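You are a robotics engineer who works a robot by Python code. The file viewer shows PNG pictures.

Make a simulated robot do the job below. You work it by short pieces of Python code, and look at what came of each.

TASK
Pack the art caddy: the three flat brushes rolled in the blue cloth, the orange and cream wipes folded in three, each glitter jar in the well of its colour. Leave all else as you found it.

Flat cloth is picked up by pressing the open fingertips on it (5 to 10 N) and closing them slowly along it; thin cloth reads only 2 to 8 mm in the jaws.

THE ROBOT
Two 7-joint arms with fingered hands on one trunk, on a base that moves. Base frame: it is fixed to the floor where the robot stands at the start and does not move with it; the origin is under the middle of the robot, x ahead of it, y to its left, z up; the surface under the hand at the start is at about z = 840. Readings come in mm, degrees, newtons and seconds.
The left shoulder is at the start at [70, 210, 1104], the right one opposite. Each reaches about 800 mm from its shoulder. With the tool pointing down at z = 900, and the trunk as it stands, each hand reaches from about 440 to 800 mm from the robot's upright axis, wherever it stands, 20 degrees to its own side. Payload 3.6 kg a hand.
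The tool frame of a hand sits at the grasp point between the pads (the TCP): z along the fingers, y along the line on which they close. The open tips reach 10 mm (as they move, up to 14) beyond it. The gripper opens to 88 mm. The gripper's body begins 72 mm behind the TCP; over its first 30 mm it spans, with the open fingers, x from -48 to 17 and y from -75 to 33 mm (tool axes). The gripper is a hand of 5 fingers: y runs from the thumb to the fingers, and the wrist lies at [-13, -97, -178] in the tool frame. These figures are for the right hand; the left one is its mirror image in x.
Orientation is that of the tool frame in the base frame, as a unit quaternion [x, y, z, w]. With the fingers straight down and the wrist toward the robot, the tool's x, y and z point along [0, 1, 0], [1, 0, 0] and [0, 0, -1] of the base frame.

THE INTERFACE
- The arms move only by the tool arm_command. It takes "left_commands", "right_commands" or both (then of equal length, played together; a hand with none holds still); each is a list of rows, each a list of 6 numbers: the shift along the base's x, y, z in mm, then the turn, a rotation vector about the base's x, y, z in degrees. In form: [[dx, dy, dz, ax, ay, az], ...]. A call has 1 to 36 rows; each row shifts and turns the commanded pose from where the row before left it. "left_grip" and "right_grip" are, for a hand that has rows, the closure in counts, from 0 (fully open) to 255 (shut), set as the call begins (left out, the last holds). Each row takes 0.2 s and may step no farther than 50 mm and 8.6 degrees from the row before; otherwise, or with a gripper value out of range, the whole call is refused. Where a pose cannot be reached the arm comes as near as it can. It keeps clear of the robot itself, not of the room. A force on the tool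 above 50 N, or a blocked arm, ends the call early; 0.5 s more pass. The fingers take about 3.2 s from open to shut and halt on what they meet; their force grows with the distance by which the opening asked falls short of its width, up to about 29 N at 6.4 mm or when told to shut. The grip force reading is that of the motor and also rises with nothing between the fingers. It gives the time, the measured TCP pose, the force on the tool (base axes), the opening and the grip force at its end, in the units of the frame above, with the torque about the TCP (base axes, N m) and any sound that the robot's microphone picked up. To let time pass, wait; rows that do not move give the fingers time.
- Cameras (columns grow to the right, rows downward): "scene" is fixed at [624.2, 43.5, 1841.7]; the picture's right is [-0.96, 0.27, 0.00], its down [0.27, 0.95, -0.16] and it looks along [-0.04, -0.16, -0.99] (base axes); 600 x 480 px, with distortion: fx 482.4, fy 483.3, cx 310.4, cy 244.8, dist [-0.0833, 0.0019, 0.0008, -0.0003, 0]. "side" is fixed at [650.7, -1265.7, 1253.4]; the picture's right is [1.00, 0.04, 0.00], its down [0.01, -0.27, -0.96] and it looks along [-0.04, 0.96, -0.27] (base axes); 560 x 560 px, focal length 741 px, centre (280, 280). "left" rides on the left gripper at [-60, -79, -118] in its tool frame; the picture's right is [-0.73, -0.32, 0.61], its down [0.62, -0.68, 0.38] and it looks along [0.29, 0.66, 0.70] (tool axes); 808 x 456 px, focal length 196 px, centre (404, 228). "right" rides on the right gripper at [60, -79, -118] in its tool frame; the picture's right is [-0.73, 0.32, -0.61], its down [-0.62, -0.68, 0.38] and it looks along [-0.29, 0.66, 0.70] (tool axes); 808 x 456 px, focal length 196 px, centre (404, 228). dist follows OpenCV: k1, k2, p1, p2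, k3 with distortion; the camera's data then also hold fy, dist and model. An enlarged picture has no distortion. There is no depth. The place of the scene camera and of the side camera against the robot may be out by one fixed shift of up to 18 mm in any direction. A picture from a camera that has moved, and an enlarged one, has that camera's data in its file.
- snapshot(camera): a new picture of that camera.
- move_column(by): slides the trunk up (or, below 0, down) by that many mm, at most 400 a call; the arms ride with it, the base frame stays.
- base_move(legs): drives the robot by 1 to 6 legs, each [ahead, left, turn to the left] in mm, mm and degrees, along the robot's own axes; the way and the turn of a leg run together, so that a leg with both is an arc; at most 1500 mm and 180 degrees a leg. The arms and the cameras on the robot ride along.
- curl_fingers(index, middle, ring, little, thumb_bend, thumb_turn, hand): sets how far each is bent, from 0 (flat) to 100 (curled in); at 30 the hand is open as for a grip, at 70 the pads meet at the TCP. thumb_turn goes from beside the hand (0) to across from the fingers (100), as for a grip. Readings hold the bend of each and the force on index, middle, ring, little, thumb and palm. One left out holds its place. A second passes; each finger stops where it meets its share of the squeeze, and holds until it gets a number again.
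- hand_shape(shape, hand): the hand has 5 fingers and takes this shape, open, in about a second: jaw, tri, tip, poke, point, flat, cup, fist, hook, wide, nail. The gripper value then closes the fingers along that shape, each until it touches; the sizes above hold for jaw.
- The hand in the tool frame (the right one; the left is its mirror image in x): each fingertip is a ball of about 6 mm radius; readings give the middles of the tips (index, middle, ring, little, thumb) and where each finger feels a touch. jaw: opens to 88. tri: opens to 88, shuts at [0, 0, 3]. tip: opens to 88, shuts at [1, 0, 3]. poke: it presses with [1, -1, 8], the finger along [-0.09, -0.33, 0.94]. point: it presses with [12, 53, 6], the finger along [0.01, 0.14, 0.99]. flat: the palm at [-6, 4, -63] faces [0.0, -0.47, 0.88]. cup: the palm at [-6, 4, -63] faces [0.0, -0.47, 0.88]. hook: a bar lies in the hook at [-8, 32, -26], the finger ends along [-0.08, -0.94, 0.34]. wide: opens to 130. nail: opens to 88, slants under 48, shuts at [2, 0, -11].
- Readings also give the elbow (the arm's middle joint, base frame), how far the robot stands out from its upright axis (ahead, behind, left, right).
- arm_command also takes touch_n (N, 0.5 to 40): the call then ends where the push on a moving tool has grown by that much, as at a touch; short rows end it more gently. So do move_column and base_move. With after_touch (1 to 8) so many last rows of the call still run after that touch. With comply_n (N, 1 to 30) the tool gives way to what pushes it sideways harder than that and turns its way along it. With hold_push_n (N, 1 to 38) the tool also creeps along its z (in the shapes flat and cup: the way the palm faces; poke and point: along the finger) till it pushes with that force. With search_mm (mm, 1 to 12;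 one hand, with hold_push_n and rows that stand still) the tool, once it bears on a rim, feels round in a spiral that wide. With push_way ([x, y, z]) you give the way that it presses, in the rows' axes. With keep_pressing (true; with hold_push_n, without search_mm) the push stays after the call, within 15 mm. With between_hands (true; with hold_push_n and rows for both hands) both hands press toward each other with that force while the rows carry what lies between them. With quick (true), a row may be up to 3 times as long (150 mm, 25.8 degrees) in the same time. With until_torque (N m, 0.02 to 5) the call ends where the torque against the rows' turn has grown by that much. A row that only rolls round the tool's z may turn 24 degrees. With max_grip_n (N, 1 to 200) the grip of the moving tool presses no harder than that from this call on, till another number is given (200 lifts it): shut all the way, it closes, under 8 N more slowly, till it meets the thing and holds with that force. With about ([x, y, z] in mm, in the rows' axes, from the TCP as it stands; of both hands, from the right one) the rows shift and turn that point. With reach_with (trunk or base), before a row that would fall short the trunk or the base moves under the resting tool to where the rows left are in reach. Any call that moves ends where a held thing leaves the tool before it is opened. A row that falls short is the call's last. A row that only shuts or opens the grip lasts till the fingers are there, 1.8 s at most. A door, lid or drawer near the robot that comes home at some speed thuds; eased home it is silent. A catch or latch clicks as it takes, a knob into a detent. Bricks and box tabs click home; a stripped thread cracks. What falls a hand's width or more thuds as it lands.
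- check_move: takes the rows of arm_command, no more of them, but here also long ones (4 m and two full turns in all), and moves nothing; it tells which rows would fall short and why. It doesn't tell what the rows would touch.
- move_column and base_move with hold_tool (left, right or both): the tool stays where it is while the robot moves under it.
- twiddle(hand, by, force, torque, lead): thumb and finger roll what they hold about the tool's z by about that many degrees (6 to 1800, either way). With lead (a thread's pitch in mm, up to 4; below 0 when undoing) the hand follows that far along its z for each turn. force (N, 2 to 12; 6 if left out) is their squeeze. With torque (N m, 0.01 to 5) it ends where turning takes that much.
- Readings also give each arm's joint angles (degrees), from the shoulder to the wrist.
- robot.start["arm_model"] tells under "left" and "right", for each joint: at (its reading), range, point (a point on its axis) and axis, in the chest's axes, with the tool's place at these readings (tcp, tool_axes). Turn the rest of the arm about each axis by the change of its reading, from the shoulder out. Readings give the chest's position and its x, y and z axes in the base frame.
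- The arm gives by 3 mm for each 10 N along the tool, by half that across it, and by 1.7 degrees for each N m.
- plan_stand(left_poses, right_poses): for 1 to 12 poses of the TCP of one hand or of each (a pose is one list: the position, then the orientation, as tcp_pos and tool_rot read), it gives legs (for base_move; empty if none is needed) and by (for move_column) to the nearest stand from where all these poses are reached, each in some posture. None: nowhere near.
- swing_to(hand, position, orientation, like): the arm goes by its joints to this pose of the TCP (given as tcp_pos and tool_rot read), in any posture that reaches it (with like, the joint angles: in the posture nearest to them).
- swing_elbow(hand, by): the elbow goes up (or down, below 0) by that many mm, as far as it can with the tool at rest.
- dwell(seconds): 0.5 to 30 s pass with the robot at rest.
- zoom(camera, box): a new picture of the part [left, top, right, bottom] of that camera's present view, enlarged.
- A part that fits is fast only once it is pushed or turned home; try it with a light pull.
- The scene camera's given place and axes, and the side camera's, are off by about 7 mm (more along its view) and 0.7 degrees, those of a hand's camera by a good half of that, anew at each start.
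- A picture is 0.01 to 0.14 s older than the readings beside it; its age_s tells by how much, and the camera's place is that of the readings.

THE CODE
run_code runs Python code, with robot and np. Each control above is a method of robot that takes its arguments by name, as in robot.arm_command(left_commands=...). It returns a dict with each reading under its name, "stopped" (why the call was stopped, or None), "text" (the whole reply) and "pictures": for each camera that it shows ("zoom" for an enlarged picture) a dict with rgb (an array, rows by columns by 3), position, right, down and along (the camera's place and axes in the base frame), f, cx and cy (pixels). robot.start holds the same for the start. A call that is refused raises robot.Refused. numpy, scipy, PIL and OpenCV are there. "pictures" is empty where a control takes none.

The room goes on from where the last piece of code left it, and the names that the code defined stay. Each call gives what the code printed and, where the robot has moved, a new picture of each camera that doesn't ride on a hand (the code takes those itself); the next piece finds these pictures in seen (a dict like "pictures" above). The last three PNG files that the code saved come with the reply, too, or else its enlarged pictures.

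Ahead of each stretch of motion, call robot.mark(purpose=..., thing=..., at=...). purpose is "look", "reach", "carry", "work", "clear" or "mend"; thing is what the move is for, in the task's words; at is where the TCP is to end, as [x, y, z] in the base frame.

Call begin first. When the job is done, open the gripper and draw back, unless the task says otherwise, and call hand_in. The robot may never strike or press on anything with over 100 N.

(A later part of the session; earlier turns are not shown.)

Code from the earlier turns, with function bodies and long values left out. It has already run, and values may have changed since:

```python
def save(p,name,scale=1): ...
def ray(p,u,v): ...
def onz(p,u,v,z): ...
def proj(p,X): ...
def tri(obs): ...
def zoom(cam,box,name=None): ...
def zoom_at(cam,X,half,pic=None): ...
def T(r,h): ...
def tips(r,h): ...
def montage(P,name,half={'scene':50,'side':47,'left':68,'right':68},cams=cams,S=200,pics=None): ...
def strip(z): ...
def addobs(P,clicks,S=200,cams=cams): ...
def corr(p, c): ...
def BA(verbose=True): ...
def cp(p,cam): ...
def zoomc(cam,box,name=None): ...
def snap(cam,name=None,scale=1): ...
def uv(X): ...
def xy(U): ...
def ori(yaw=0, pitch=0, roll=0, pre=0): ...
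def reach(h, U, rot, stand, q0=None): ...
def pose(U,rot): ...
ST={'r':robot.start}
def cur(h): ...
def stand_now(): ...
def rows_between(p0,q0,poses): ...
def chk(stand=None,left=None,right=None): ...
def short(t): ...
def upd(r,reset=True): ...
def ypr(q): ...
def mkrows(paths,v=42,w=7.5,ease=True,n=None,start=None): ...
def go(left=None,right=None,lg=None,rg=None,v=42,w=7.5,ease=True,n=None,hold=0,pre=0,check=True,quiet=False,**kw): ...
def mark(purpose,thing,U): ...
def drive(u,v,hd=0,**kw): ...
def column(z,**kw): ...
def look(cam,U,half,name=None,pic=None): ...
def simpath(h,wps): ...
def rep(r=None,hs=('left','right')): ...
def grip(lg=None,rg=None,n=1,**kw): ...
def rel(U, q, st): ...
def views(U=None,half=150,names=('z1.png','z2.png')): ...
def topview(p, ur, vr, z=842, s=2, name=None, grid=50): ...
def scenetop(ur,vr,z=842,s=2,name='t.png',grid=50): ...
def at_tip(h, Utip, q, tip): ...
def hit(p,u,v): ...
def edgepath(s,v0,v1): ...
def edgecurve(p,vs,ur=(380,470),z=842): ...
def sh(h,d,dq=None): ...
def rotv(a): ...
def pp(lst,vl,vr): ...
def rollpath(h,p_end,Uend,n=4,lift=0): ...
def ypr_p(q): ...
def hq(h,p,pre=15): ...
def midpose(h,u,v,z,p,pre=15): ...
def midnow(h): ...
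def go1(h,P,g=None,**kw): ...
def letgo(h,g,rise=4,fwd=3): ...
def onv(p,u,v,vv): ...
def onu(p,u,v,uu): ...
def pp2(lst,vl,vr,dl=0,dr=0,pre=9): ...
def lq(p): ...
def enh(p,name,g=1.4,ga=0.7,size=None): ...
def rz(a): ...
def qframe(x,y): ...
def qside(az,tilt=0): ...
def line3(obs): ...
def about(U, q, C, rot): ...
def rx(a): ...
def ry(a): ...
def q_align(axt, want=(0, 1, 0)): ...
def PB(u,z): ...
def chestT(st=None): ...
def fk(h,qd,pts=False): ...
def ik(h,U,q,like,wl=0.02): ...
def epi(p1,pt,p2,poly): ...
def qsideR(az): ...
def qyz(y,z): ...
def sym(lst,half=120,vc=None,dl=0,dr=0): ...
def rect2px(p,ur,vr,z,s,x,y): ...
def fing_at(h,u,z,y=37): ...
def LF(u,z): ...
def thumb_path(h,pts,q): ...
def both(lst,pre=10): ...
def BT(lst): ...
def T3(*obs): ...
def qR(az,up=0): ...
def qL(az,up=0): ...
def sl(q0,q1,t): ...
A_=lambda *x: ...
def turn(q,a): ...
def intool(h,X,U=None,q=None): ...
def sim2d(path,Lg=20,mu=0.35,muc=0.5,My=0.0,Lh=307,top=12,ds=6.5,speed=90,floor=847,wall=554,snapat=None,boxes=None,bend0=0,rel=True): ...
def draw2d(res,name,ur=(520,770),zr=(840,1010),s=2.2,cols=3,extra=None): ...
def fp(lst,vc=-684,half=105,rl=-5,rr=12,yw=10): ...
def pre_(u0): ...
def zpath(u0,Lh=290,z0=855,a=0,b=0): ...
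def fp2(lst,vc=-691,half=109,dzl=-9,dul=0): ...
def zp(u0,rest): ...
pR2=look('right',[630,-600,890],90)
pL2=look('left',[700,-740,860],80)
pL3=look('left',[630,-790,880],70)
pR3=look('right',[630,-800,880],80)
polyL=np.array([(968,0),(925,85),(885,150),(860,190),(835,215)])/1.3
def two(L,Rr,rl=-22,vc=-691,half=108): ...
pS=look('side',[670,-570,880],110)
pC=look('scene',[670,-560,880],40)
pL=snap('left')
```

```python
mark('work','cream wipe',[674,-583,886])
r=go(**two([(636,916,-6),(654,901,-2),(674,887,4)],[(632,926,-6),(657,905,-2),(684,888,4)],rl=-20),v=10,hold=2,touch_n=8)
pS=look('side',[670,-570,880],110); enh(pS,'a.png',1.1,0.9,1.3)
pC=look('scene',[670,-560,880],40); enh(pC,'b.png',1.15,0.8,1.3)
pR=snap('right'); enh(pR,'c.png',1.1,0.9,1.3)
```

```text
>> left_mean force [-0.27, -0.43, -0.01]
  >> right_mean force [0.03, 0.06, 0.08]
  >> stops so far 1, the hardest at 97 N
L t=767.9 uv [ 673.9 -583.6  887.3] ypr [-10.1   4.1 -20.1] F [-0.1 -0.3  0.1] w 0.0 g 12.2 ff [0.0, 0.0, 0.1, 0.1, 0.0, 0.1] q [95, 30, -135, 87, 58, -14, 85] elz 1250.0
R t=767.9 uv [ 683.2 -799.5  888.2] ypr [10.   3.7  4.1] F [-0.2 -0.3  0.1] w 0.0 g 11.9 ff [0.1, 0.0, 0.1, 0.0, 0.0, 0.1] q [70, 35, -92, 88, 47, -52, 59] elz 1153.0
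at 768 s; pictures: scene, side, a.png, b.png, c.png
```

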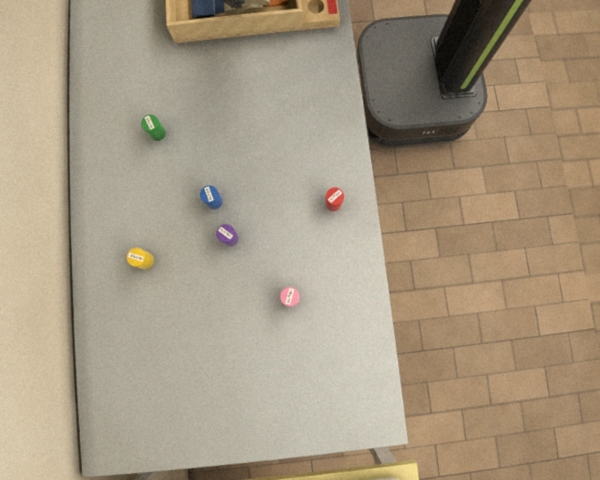

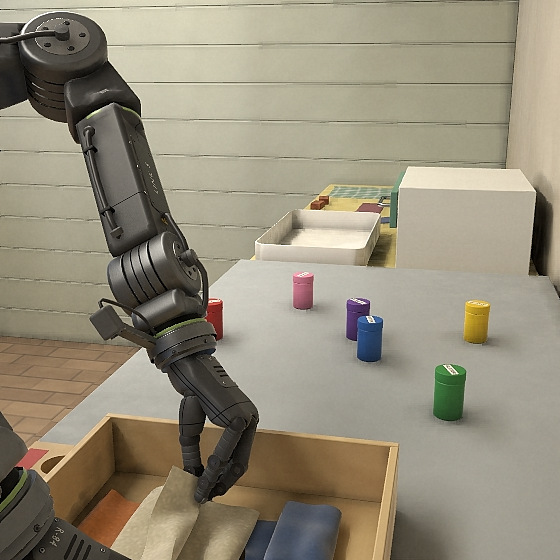

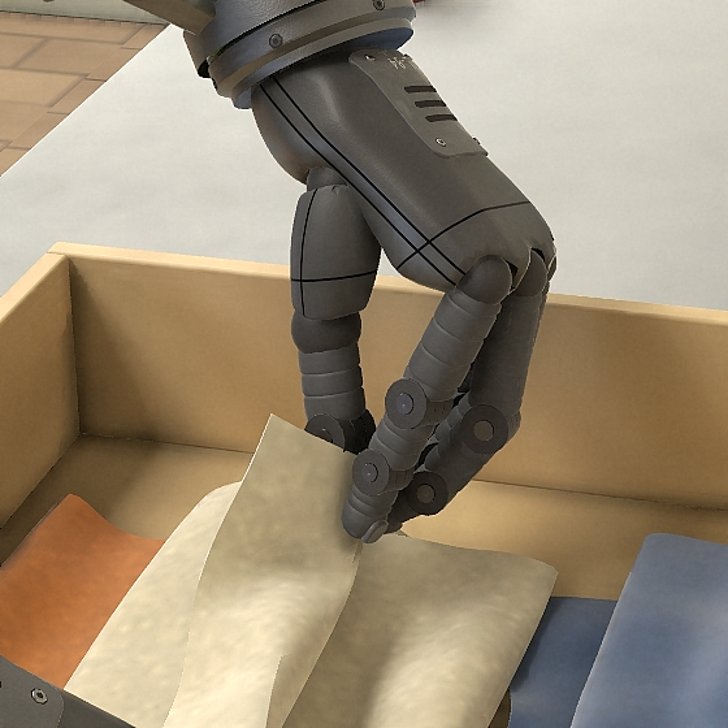

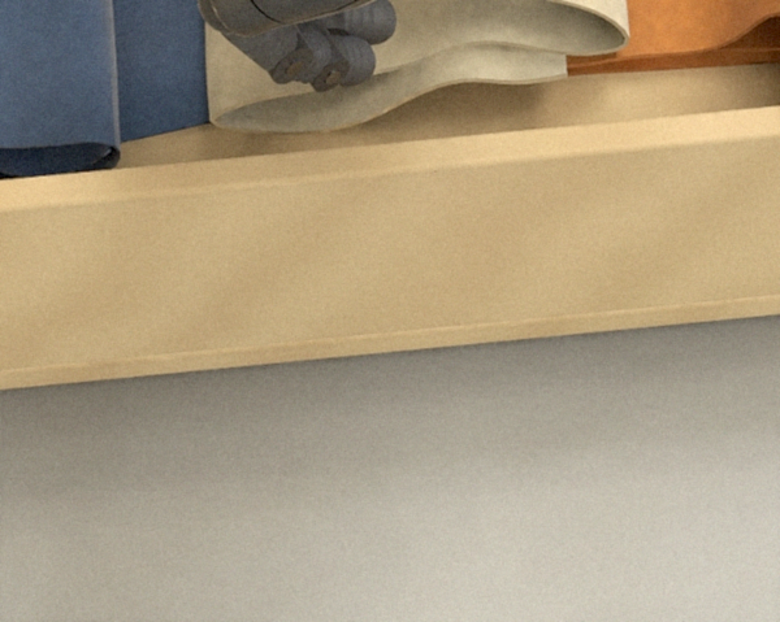

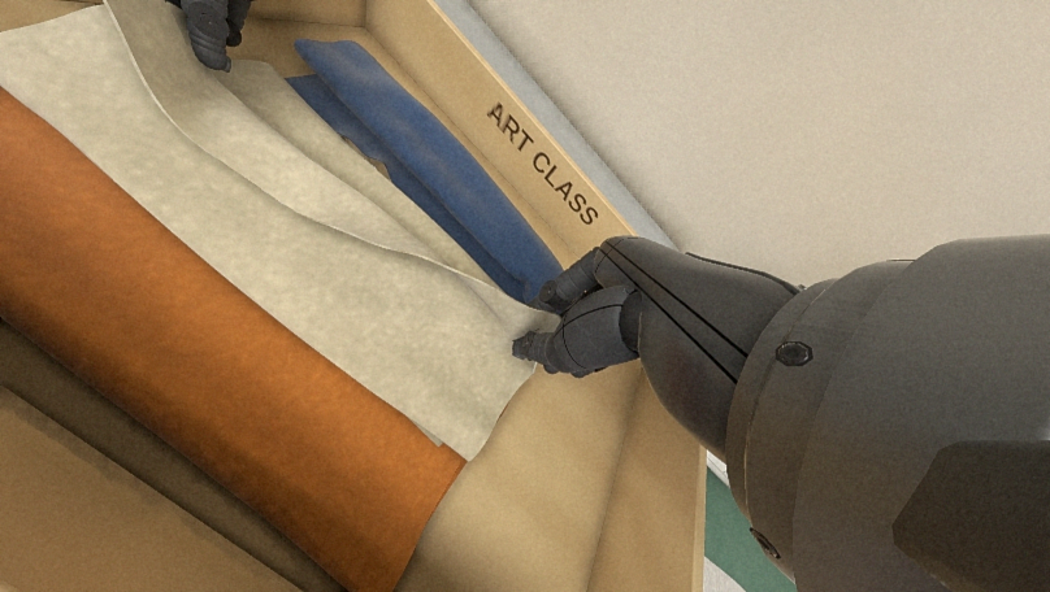

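```python
a=two([(690,886,24)],[(690,887,24)],rl=-18)
print(short(chk(None,**a)))
r=go(**a,v=8,w=3,hold=2,touch_n=8)
pS=look('side',[670,-570,880],110); enh(pS,'a.png',1.1,0.9,1.3)
pC=look('scene',[670,-560,880],40); enh(pC,'b.png',1.15,0.8,1.3)
pR=snap('right'); enh(pR,'c.png',1.1,0.9,1.3)
```

```text
every row is in reach
  >> left_mean force [-0.64, -0.8, 0.27]
  >> right_mean force [-0.44, 0.3, 0.67]
  >> stops so far 1, the hardest at 97 N
L t=770.0 uv [ 689.9 -583.3  885.9] ypr [-10.2  23.9 -17.8] F [-0.6 -1.   0.2] w 0.0 g 12.3 ff [0.0, 0.1, 0.0, 0.0, 0.0, 0.1] q [89, 22, -124, 64, 116, -40, 30] elz 1224.0
R t=770.0 uv [ 689.5 -799.   886.8] ypr [ 9.8 23.9  3.8] F [-0.4  0.1  1.2] w 0.0 g 11.6 ff [0.1, 0.0, 0.1, 0.0, 0.0, 0.0] q [73, 24, -91, 65, 74, -64, 36] elz 1161.0
at 770 s; pictures: scene, side, a.png, b.png, c.png
```

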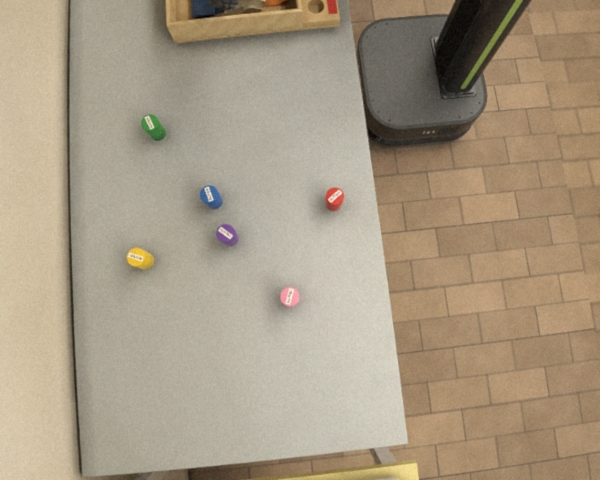

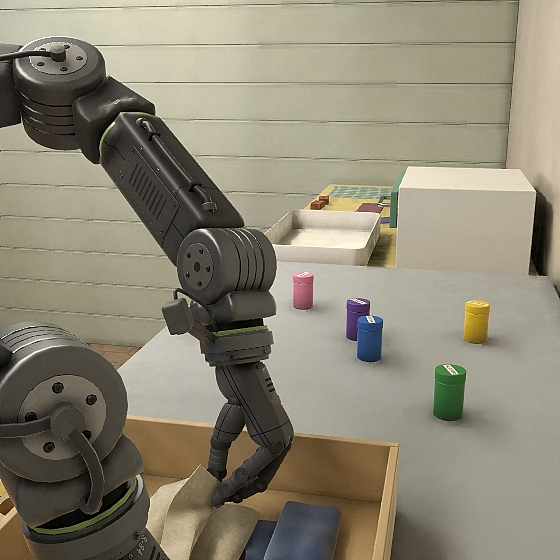

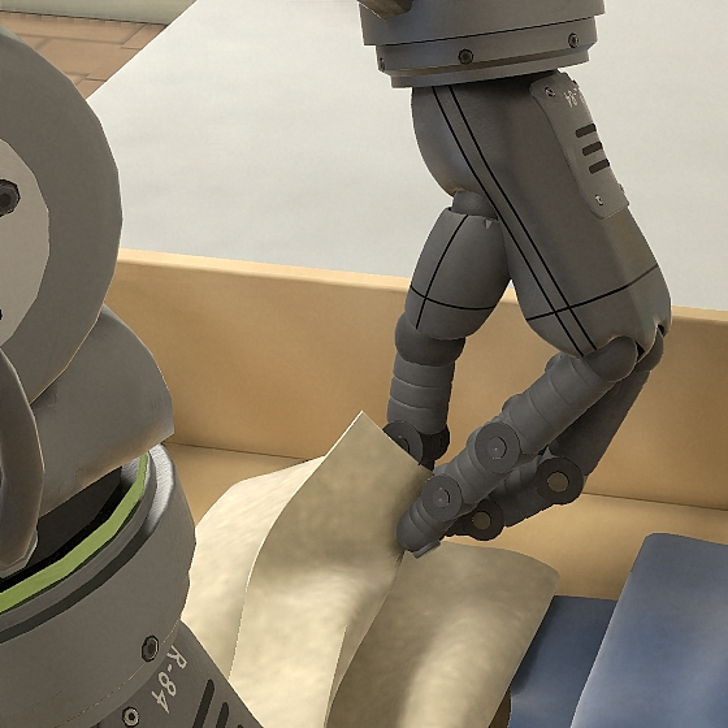

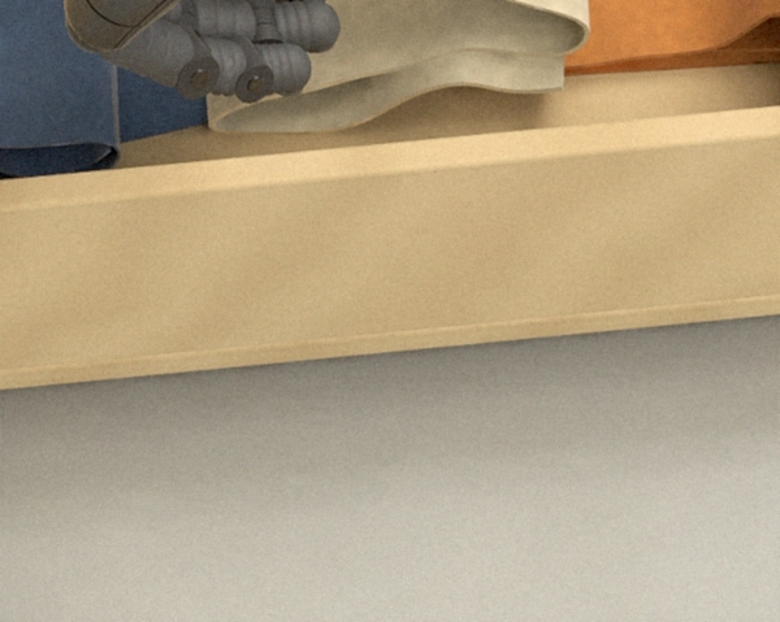

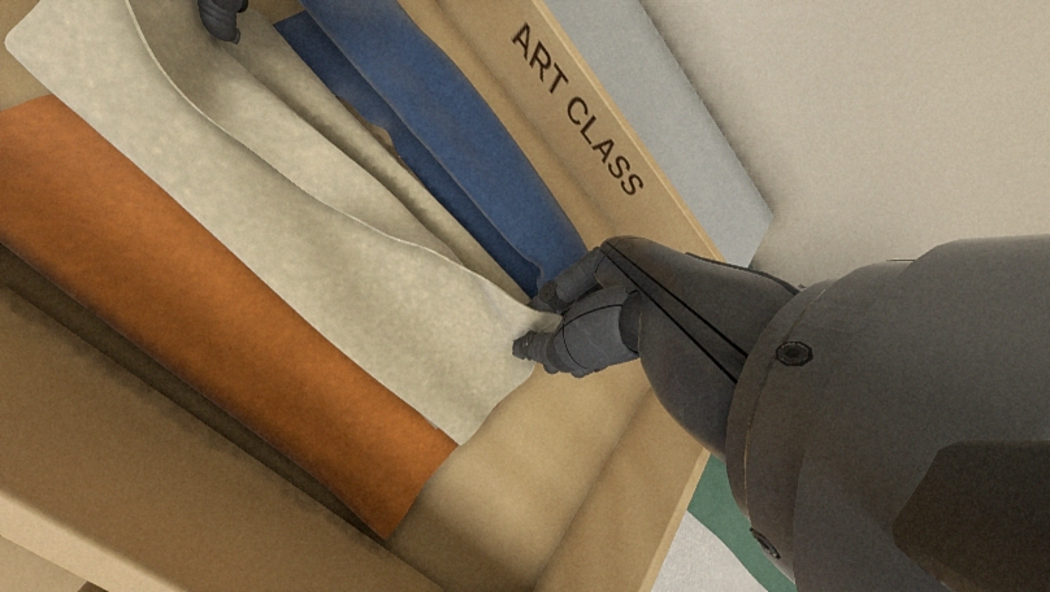

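```python
mark('clear','cream wipe',[690,-583,1000])
r=go(**two([(692,893,16)],[(692,894,16)],rl=-18),lg=110,rg=110,n=4,hold=4)
r=go(**two([(715,905,8),(722,935,0),(690,1000,-10)],[(715,906,8),(722,935,0),(690,1000,-10)],rl=-8),v=16)
pS=look('side',[670,-570,880],110); enh(pS,'a.png',1.1,0.9,1.3)
pL=snap('left'); enh(pL,'b.png',1.1,0.9,1.4)
pR=snap('right'); enh(pR,'c.png',1.1,0.9,1.4)
```

```text
>> left_mean force [-0.03, -0.57, 0.05]
  >> right_mean force [0.07, -0.04, 0.4]
  >> stops so far 1, the hardest at 97 N
L t=771.8 uv [ 692.1 -583.2  892.8] ypr [-10.1  16.2 -18.1] F [ 0.3 -0.4  0.1] w 48.6 g 0.1 ff [0.0, 0.1, 0.0, 0.1, 0.0, 0.1] q [91, 27, -125, 73, 104, -31, 39] elz 1233.0
R t=771.8 uv [ 692.  -799.6  893.8] ypr [10. 16.  4.] F [0.  0.3 0.7] w 49.0 g 0.1 ff [0.1, 0.0, 0.0, 0.1, 0.1, 0.0] q [74, 28, -93, 74, 67, -58, 44] elz 1167.0
  >> stops so far 1, the hardest at 97 N
L t=774.4 uv [ 690.3 -583.2  999.9] ypr [ -9.9 -10.   -7.7] F [ 0.3  0.5 -0.8] w 48.6 g 0.1 ff [0.0, 0.0, 0.0, 0.0, 0.0, 0.1] q [98, 40, -116, 104, 40, -42, 85] elz 1266.0
R t=774.4 uv [ 689.5 -800.2  999.2] ypr [  9.8 -10.2   3.9] F [ 1.2 -0.4 -0.4] w 49.0 g 0.0 ff [0.1, 0.1, 0.0, 0.0, 0.0, 0.0] q [77, 43, -89, 104, 37, -56, 68] elz 1191.0
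at 774 s; pictures: scene, side, a.png, b.png, c.png
```

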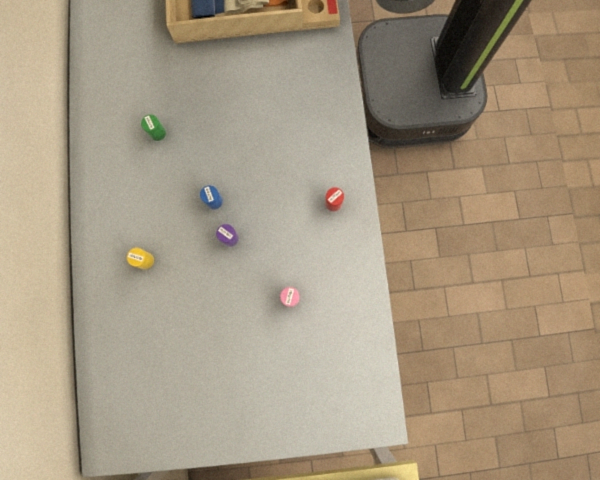

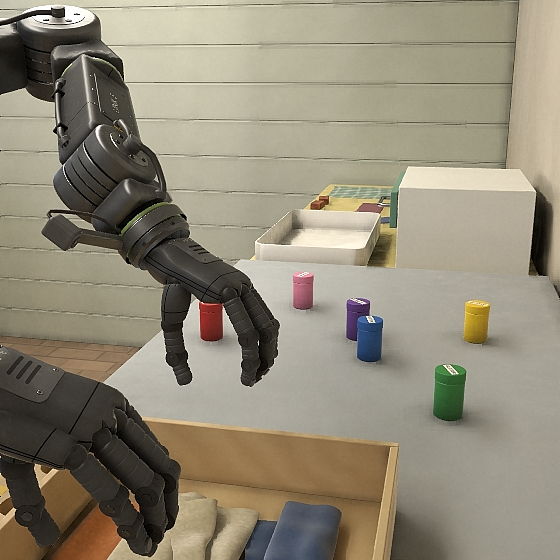

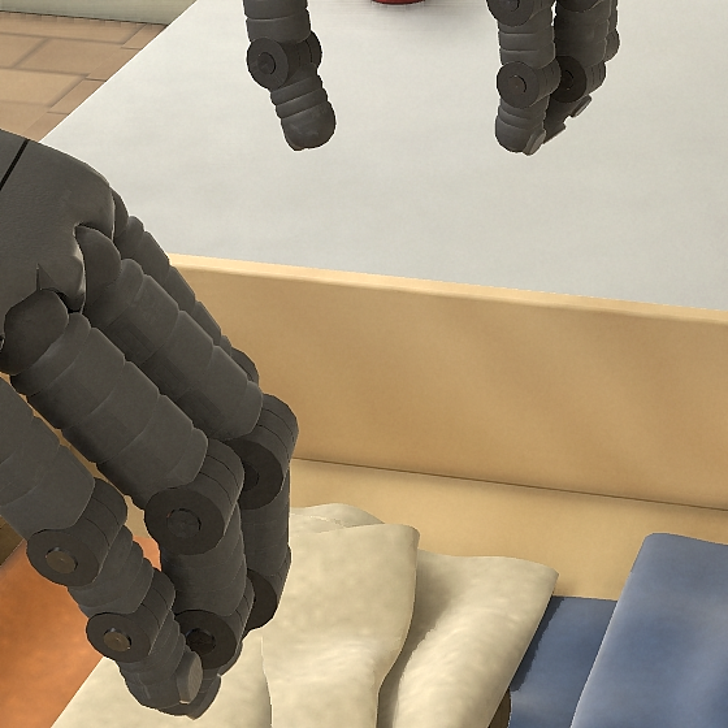

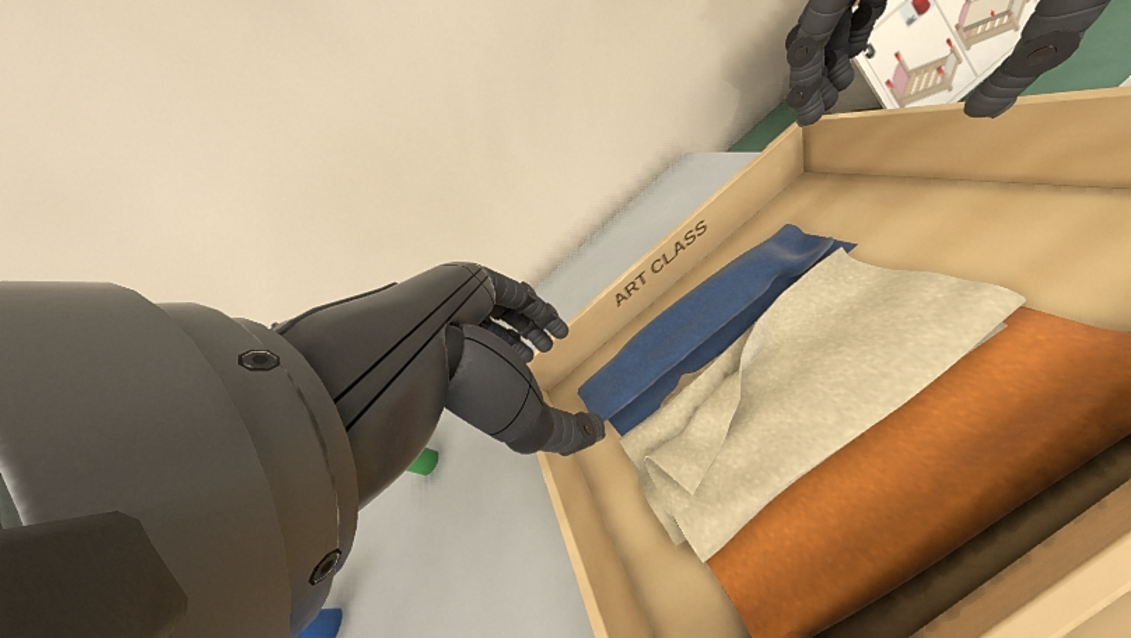

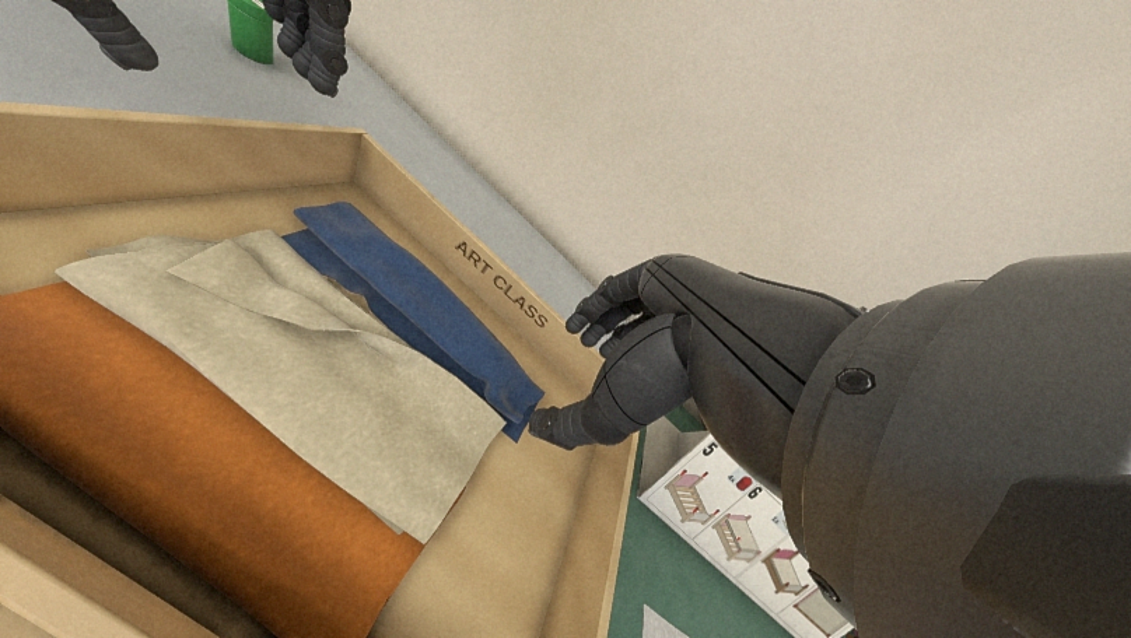

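```python
pL=look('left',[665,-610,875],85); enh(pL,'a.png',1.1,0.9,1.3)
pR=look('right',[665,-610,875],95); enh(pR,'b.png',1.1,0.9,1.3)
pC=look('scene',[670,-560,880],35); enh(pC,'c.png',1.15,0.8,1.3)
```

```text
at 774 s; pictures: a.png, b.png, c.png
```

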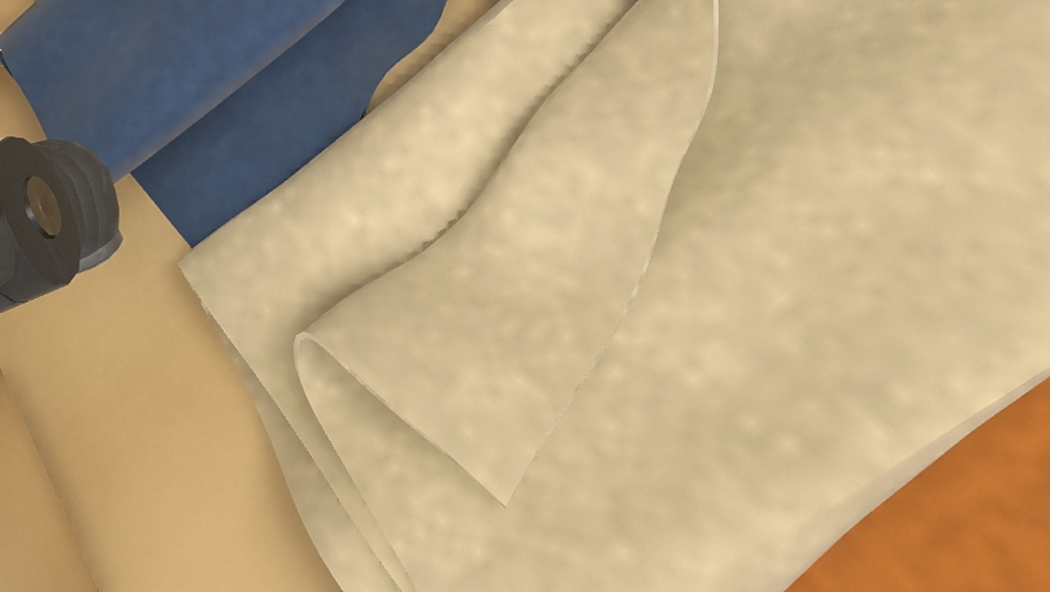

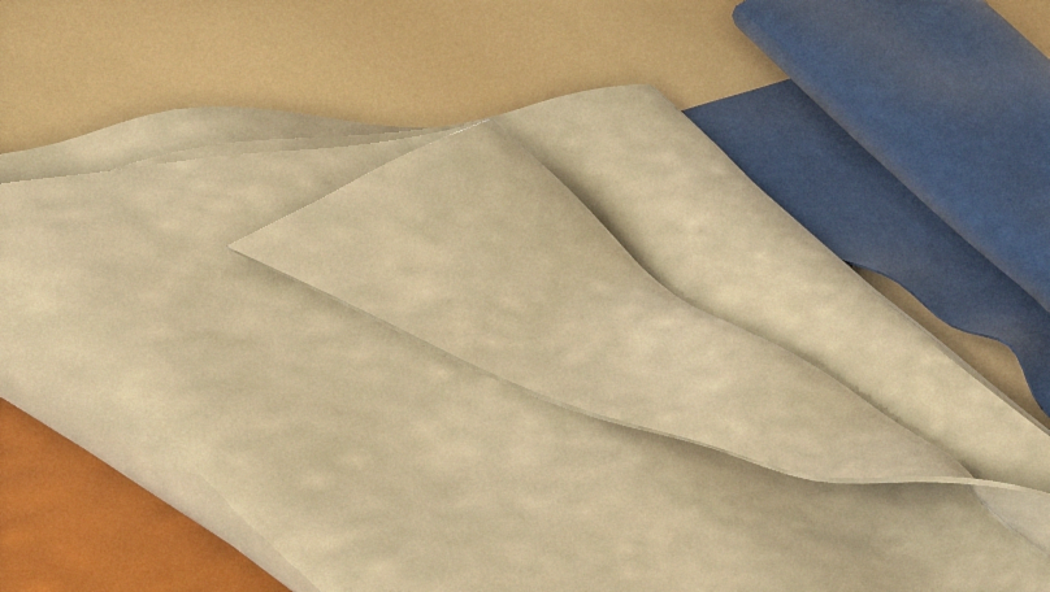

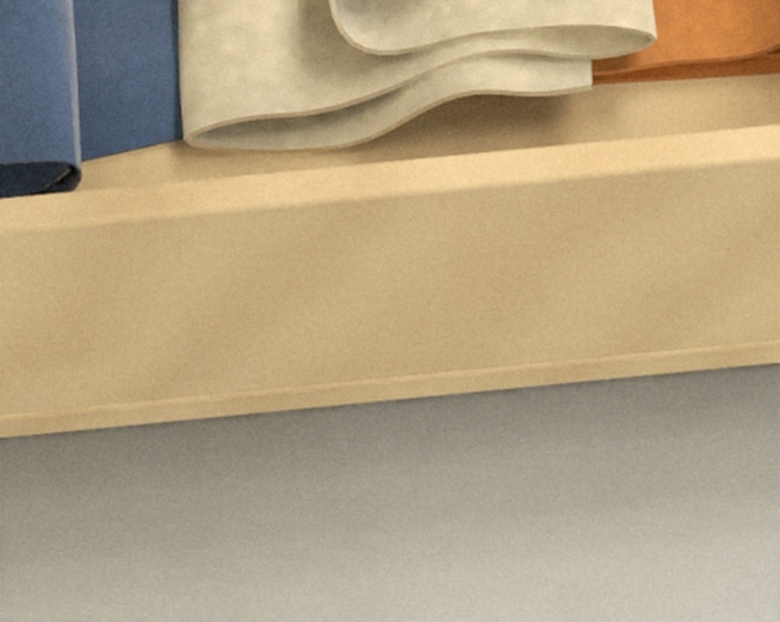

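```python
k=1.3
print('corner',T3((pL,506/k,505/k),(pR,229/k,246/k)))
print('fold',T3((pL,303/k,335/k),(pR,490/k,119/k)))
polyR=np.array([(229,246),(340,300),(480,370),(600,418),(720,450),(815,480),(900,482),(980,481),(1050,492)])/k
for pt in [(560,415),(620,320),(655,240),(685,150),(710,90),(717,20)]: print(pt,epi(pL,np.array(pt)/k,pR,polyR)[:2])
print([onv(pC,x/k,y/k,-562).round() for x,y in ((332,5),(350,42),(380,53),(440,45),(500,28),(560,27),(620,27),(655,38))])
for z in (872,878): print([uv(onz(pL,x/k,y/k,z)).round() for x,y in ((303,335),(430,243),(545,100),(636,0))])
print([uv(t).round() for t in tips(ST['r'],'left')])
```

```text
corner (array([ 645. , -585.7,  873.4]), array([0.1, 0.1]))
fold (array([ 682.9, -574.5,  876.4]), array([0.3, 0.3]))
(560, 415) (0.011389996285411846, array([ 650.5, -601.3,  870.6]))
(620, 320) (0.06929688054765383, array([ 656.3, -619.1,  868.2]))
(655, 240) (0.09257995433870068, array([ 662.1, -632.8,  867.9]))
(685, 150) (0.06906487072302839, array([ 669.3, -647.4,  869.5]))
(710, 90) (0.005220464525989949, array([ 673.8, -658.1,  870.6]))
(717, 20) (0.04700175998342795, array([ 679.8, -667.4,  875.7]))
[array([ 684., -562.,  883.]), array([ 681., -562.,  872.]), array([ 676., -562.,  867.]), array([ 663., -562.,  868.]), array([ 649., -562.,  871.]), array([ 637., -562.,  870.]), array([ 624., -562.,  868.]), array([ 617., -562.,  864.])]
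[array([ 684., -574.,  872.]), array([ 683., -603.,  872.]), array([ 689., -637.,  872.]), array([ 693., -662.,  872.])]
[array([ 682., -575.,  878.]), array([ 680., -603.,  878.]), array([ 687., -636.,  878.]), array([ 690., -661.,  878.])]
[array([ 720., -594., 1003.]), array([ 723., -579., 1000.]), array([ 725., -566., 1002.]), array([ 728., -552., 1011.]), array([ 660., -578.,  992.])]
at 774 s; pictures: none, as the robot has not moved
```

```python
q=ori(0,15); tp=intool('left',uv(tips(ST['r'],'left')[1])); print(tp)
W=lambda u,zb: at_tip('left',A_(u,-603,zb+6.5),q,tp)
mark('mend','cream wipe lip',W(700,864)[0])
r=go(left=[W(662,895),W(662,872)],v=20)
r=go(left=[W(663,868),W(680,866),W(700,863.5)],v=5,touch_n=6,hold=1)
pS=look('side',[680,-580,880],80); enh(pS,'a.png',1.1,0.9,1.3)
pR=look('right',[675,-610,875],95); enh(pR,'b.png',1.1,0.9,1.3)
pC=look('scene',[670,-560,880],35); enh(pC,'c.png',1.15,0.8,1.3)
```

```text
[ 9.9 31.4  3.7]
  >> stops so far 1, the hardest at 97 N
L t=776.6 uv [ 632.6 -613.3  889.9] ypr [-0.3 15.1  0.2] F [-0.4 -0.5 -0.2] w 48.6 g 0.1 ff [0.0, 0.0, 0.0, 0.0, 0.0, 0.0] q [91, 23, -121, 91, 65, -53, 81] elz 1236.0
  >> stops so far 1, the hardest at 97 N
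L t=779.1 uv [ 670.3 -613.4  881.6] ypr [-0.3 15.   0.1] F [-0.7 -0.7  0. ] w 48.6 g 0.0 ff [0.0, 0.0, 0.1, 0.0, 0.0, 0.0] q [88, 20, -119, 79, 70, -51, 72] elz 1222.0
at 779 s; pictures: scene, side, a.png, b.png, c.png
```

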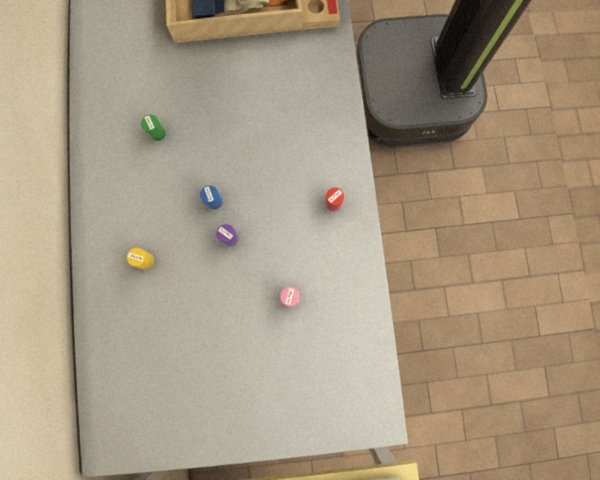

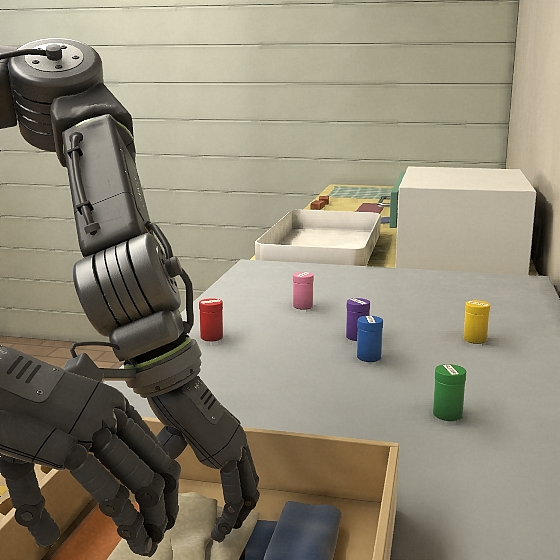

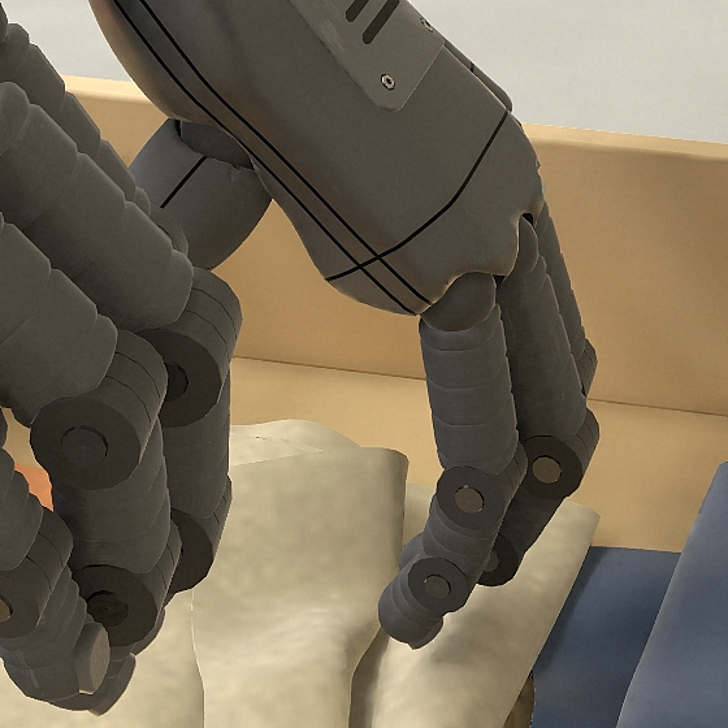

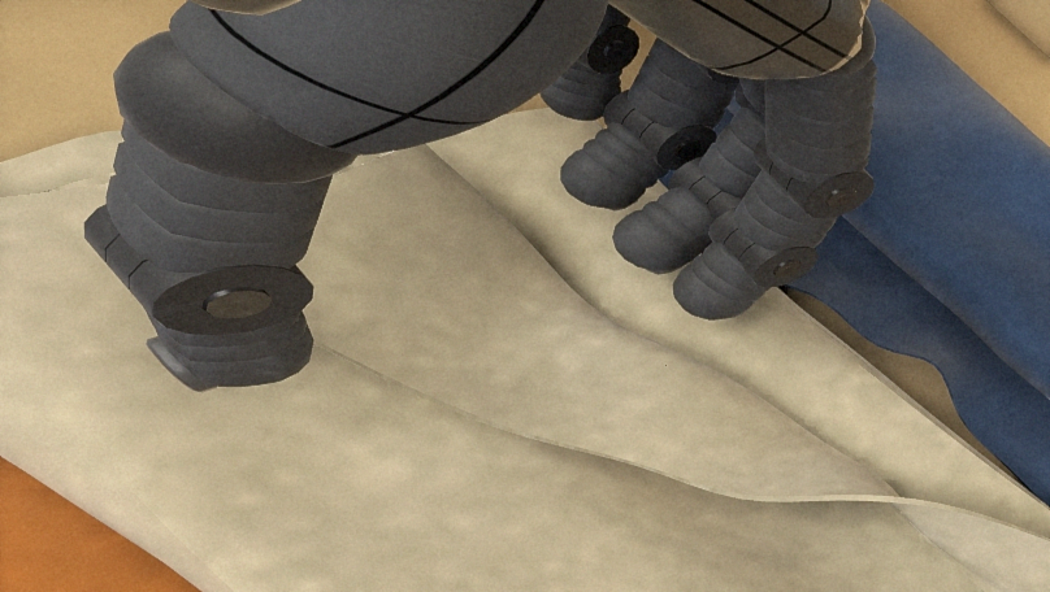

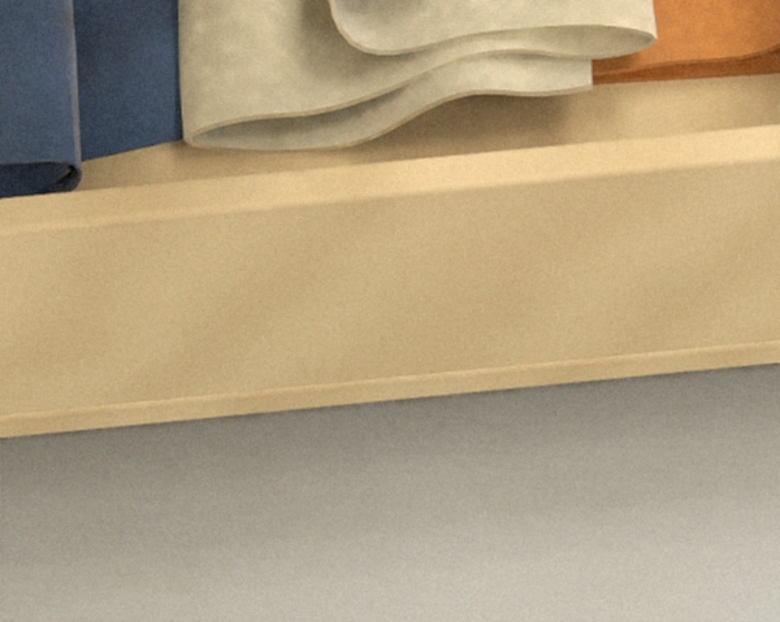

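```python
q=ori(0,-14,12); tt=intool('left',uv(tips(ST['r'],'left')[4])); print(tt)
W=lambda u,v,zc: at_tip('left',A_(u,v,zc),q,tt)
mark('mend','cream wipe lip',W(686,-630,868)[0])
r=go(left=[(A_(672,-625,905),ori(0,6,4)),W(664,-682,893),W(668,-686,873)],v=14)
print(uv(tips(ST['r'],'left')[4]))
pR=look('right',[680,-660,875],110); enh(pR,'b.png',1.1,0.9,1.3)
pL=look('left',[680,-660,875],110); enh(pL,'a.png',1.1,0.9,1.3)
```

```text
[ -0.1 -32.    2.3]
  >> stops so far 1, the hardest at 97 N
L t=782.0 uv [ 698.3 -686.7  882.7] ypr [  0.  -13.7  12.1] F [-0.7  0.4 -0.6] w 48.6 g 0.0 ff [0.0, 0.1, 0.0, 0.1, 0.1, 0.0] q [84, 4, -123, 78, 32, -68, 102] elz 1195.0
[ 667.8 -686.3  872.9]
at 782 s; pictures: scene, side, b.png, a.png
```

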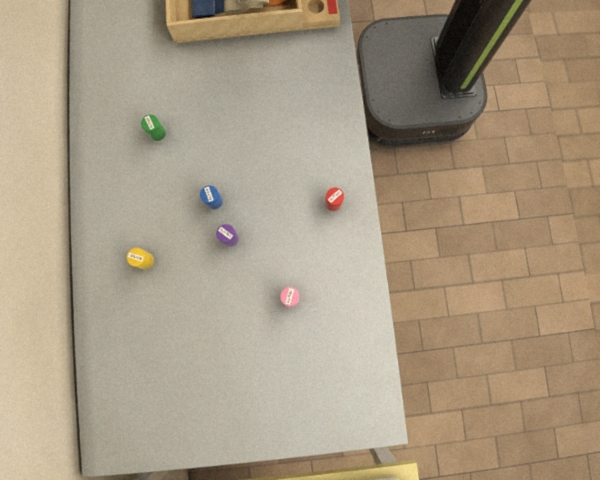

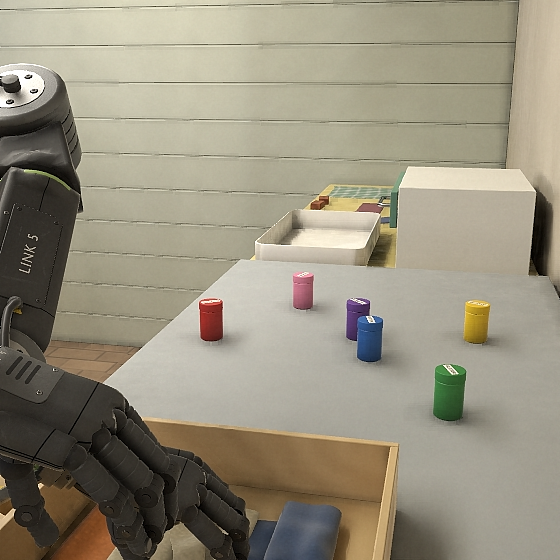

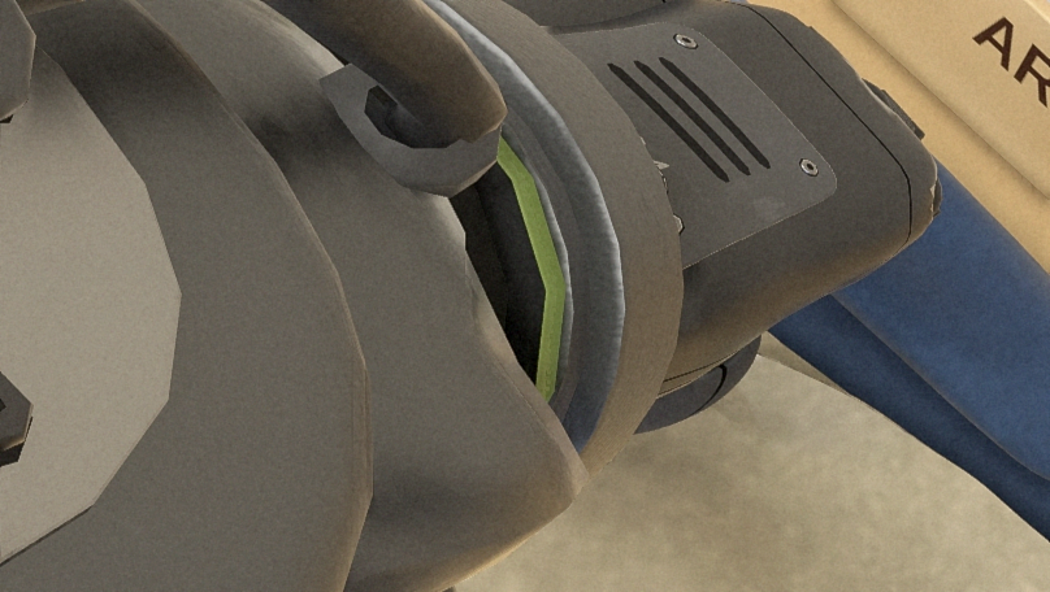

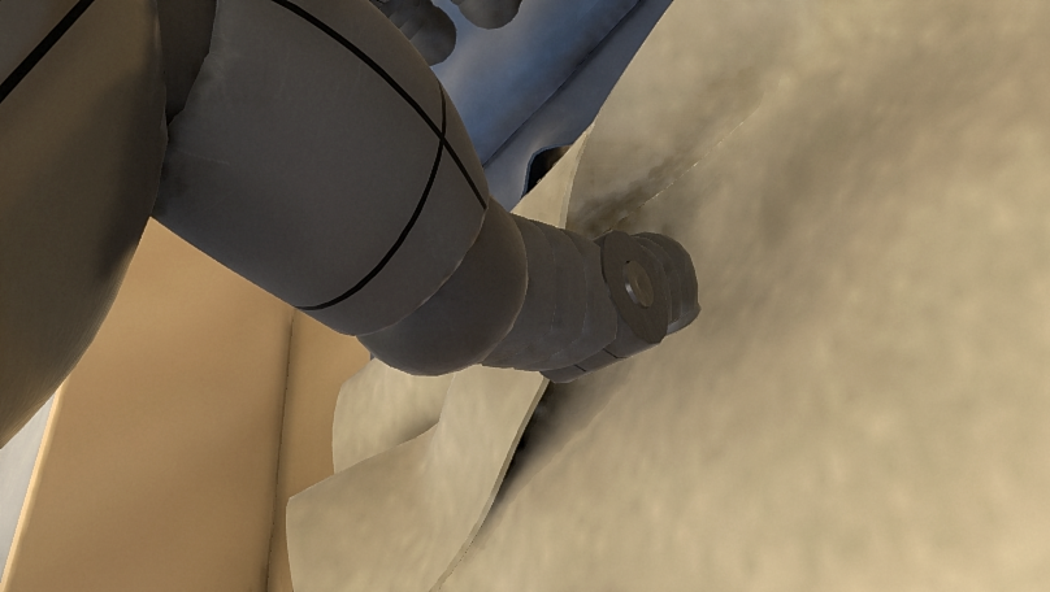

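```python
r=go(left=[W(682,-680,868),W(689,-660,865.5),W(689,-628,865.5)],v=5,touch_n=6,hold=1)
pR=look('right',[680,-630,875],110); enh(pR,'b.png',1.1,0.9,1.3)
pL=look('left',[680,-630,875],130); enh(pL,'a.png',1.2,0.8,1.3)
pC=look('scene',[670,-560,880],35); enh(pC,'c.png',1.15,0.8,1.3)
```

```text
>> stops so far 1, the hardest at 97 N
L t=785.7 uv [ 719.6 -628.2  874.8] ypr [  0.  -13.9  12. ] F [-0.6  0.2 -0.9] w 48.6 g 0.1 ff [0.0, 0.1, 0.0, 0.0, 0.1, 0.0] q [79, 14, -116, 79, 25, -65, 95] elz 1173.0
at 786 s; pictures: scene, side, b.png, a.png, c.png
```

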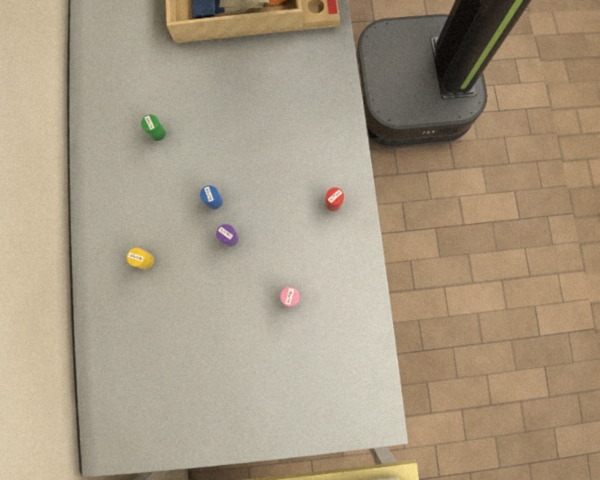

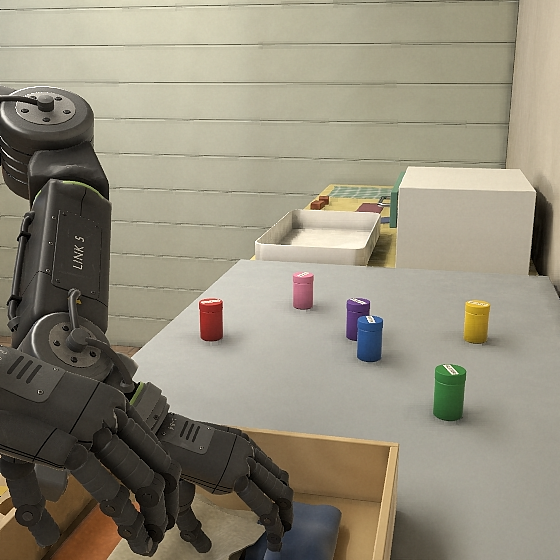

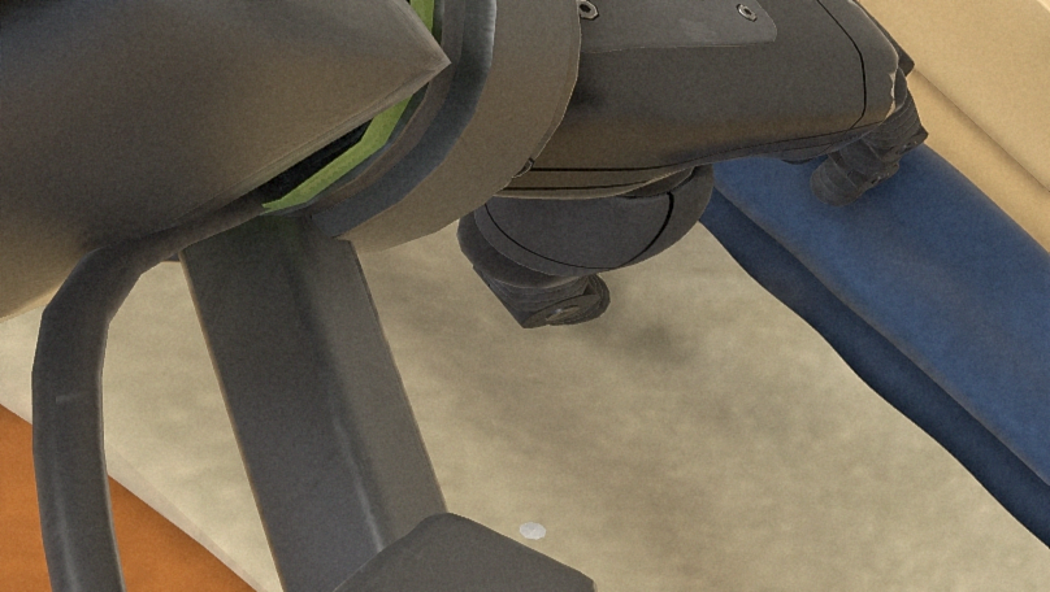

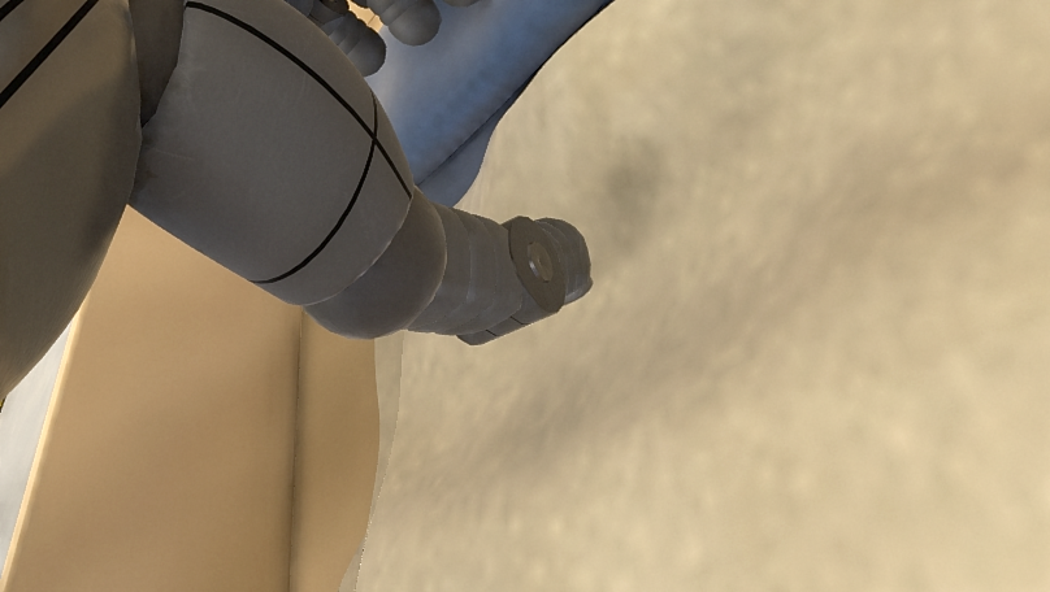

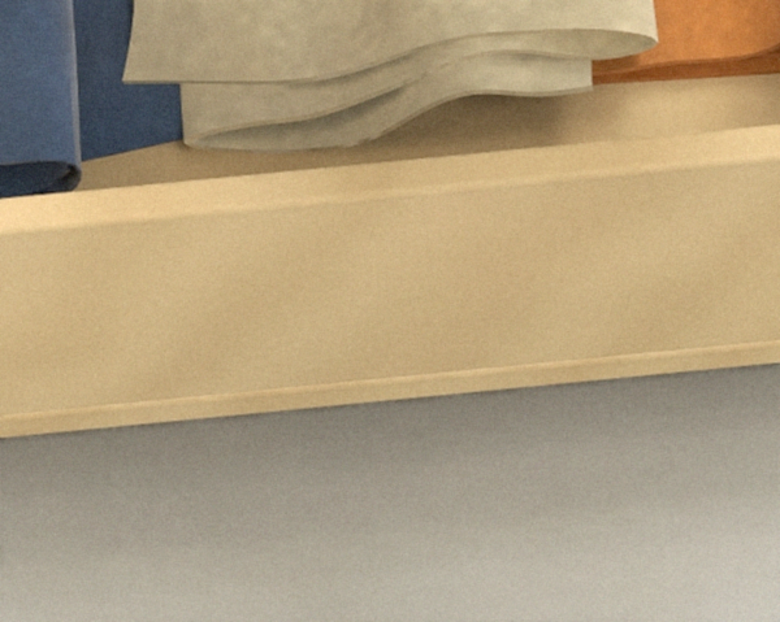

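```python
mark('clear','cream wipe',[660,-585,1000])
r=go(left=[(A_(717,-626,905),ori(0,-14,10)),(A_(660,-585,1000),ori(-12,-8,0))],v=22)
pL=snap('left');pR=snap('right')
topview(pL,(460,840),(-950,-500),866,2,'a.png',50); topview(pR,(460,840),(-950,-500),866,2,'b.png',50)
pC=look('scene',[660,-560,880],55); enh(pC,'c.png',1.15,0.8,1.3)
```

```text
>> stops so far 1, the hardest at 97 N
L t=787.9 uv [ 659.7 -584.7  999.6] ypr [-12.2  -8.1  -0. ] F [ 0.2  0.1 -0.7] w 48.6 g 0.2 ff [0.1, 0.0, 0.0, 0.1, 0.0, 0.0] q [95, 41, -112, 110, 40, -54, 80] elz 1257.0
at 788 s; pictures: scene, side, a.png, b.png, c.png
```

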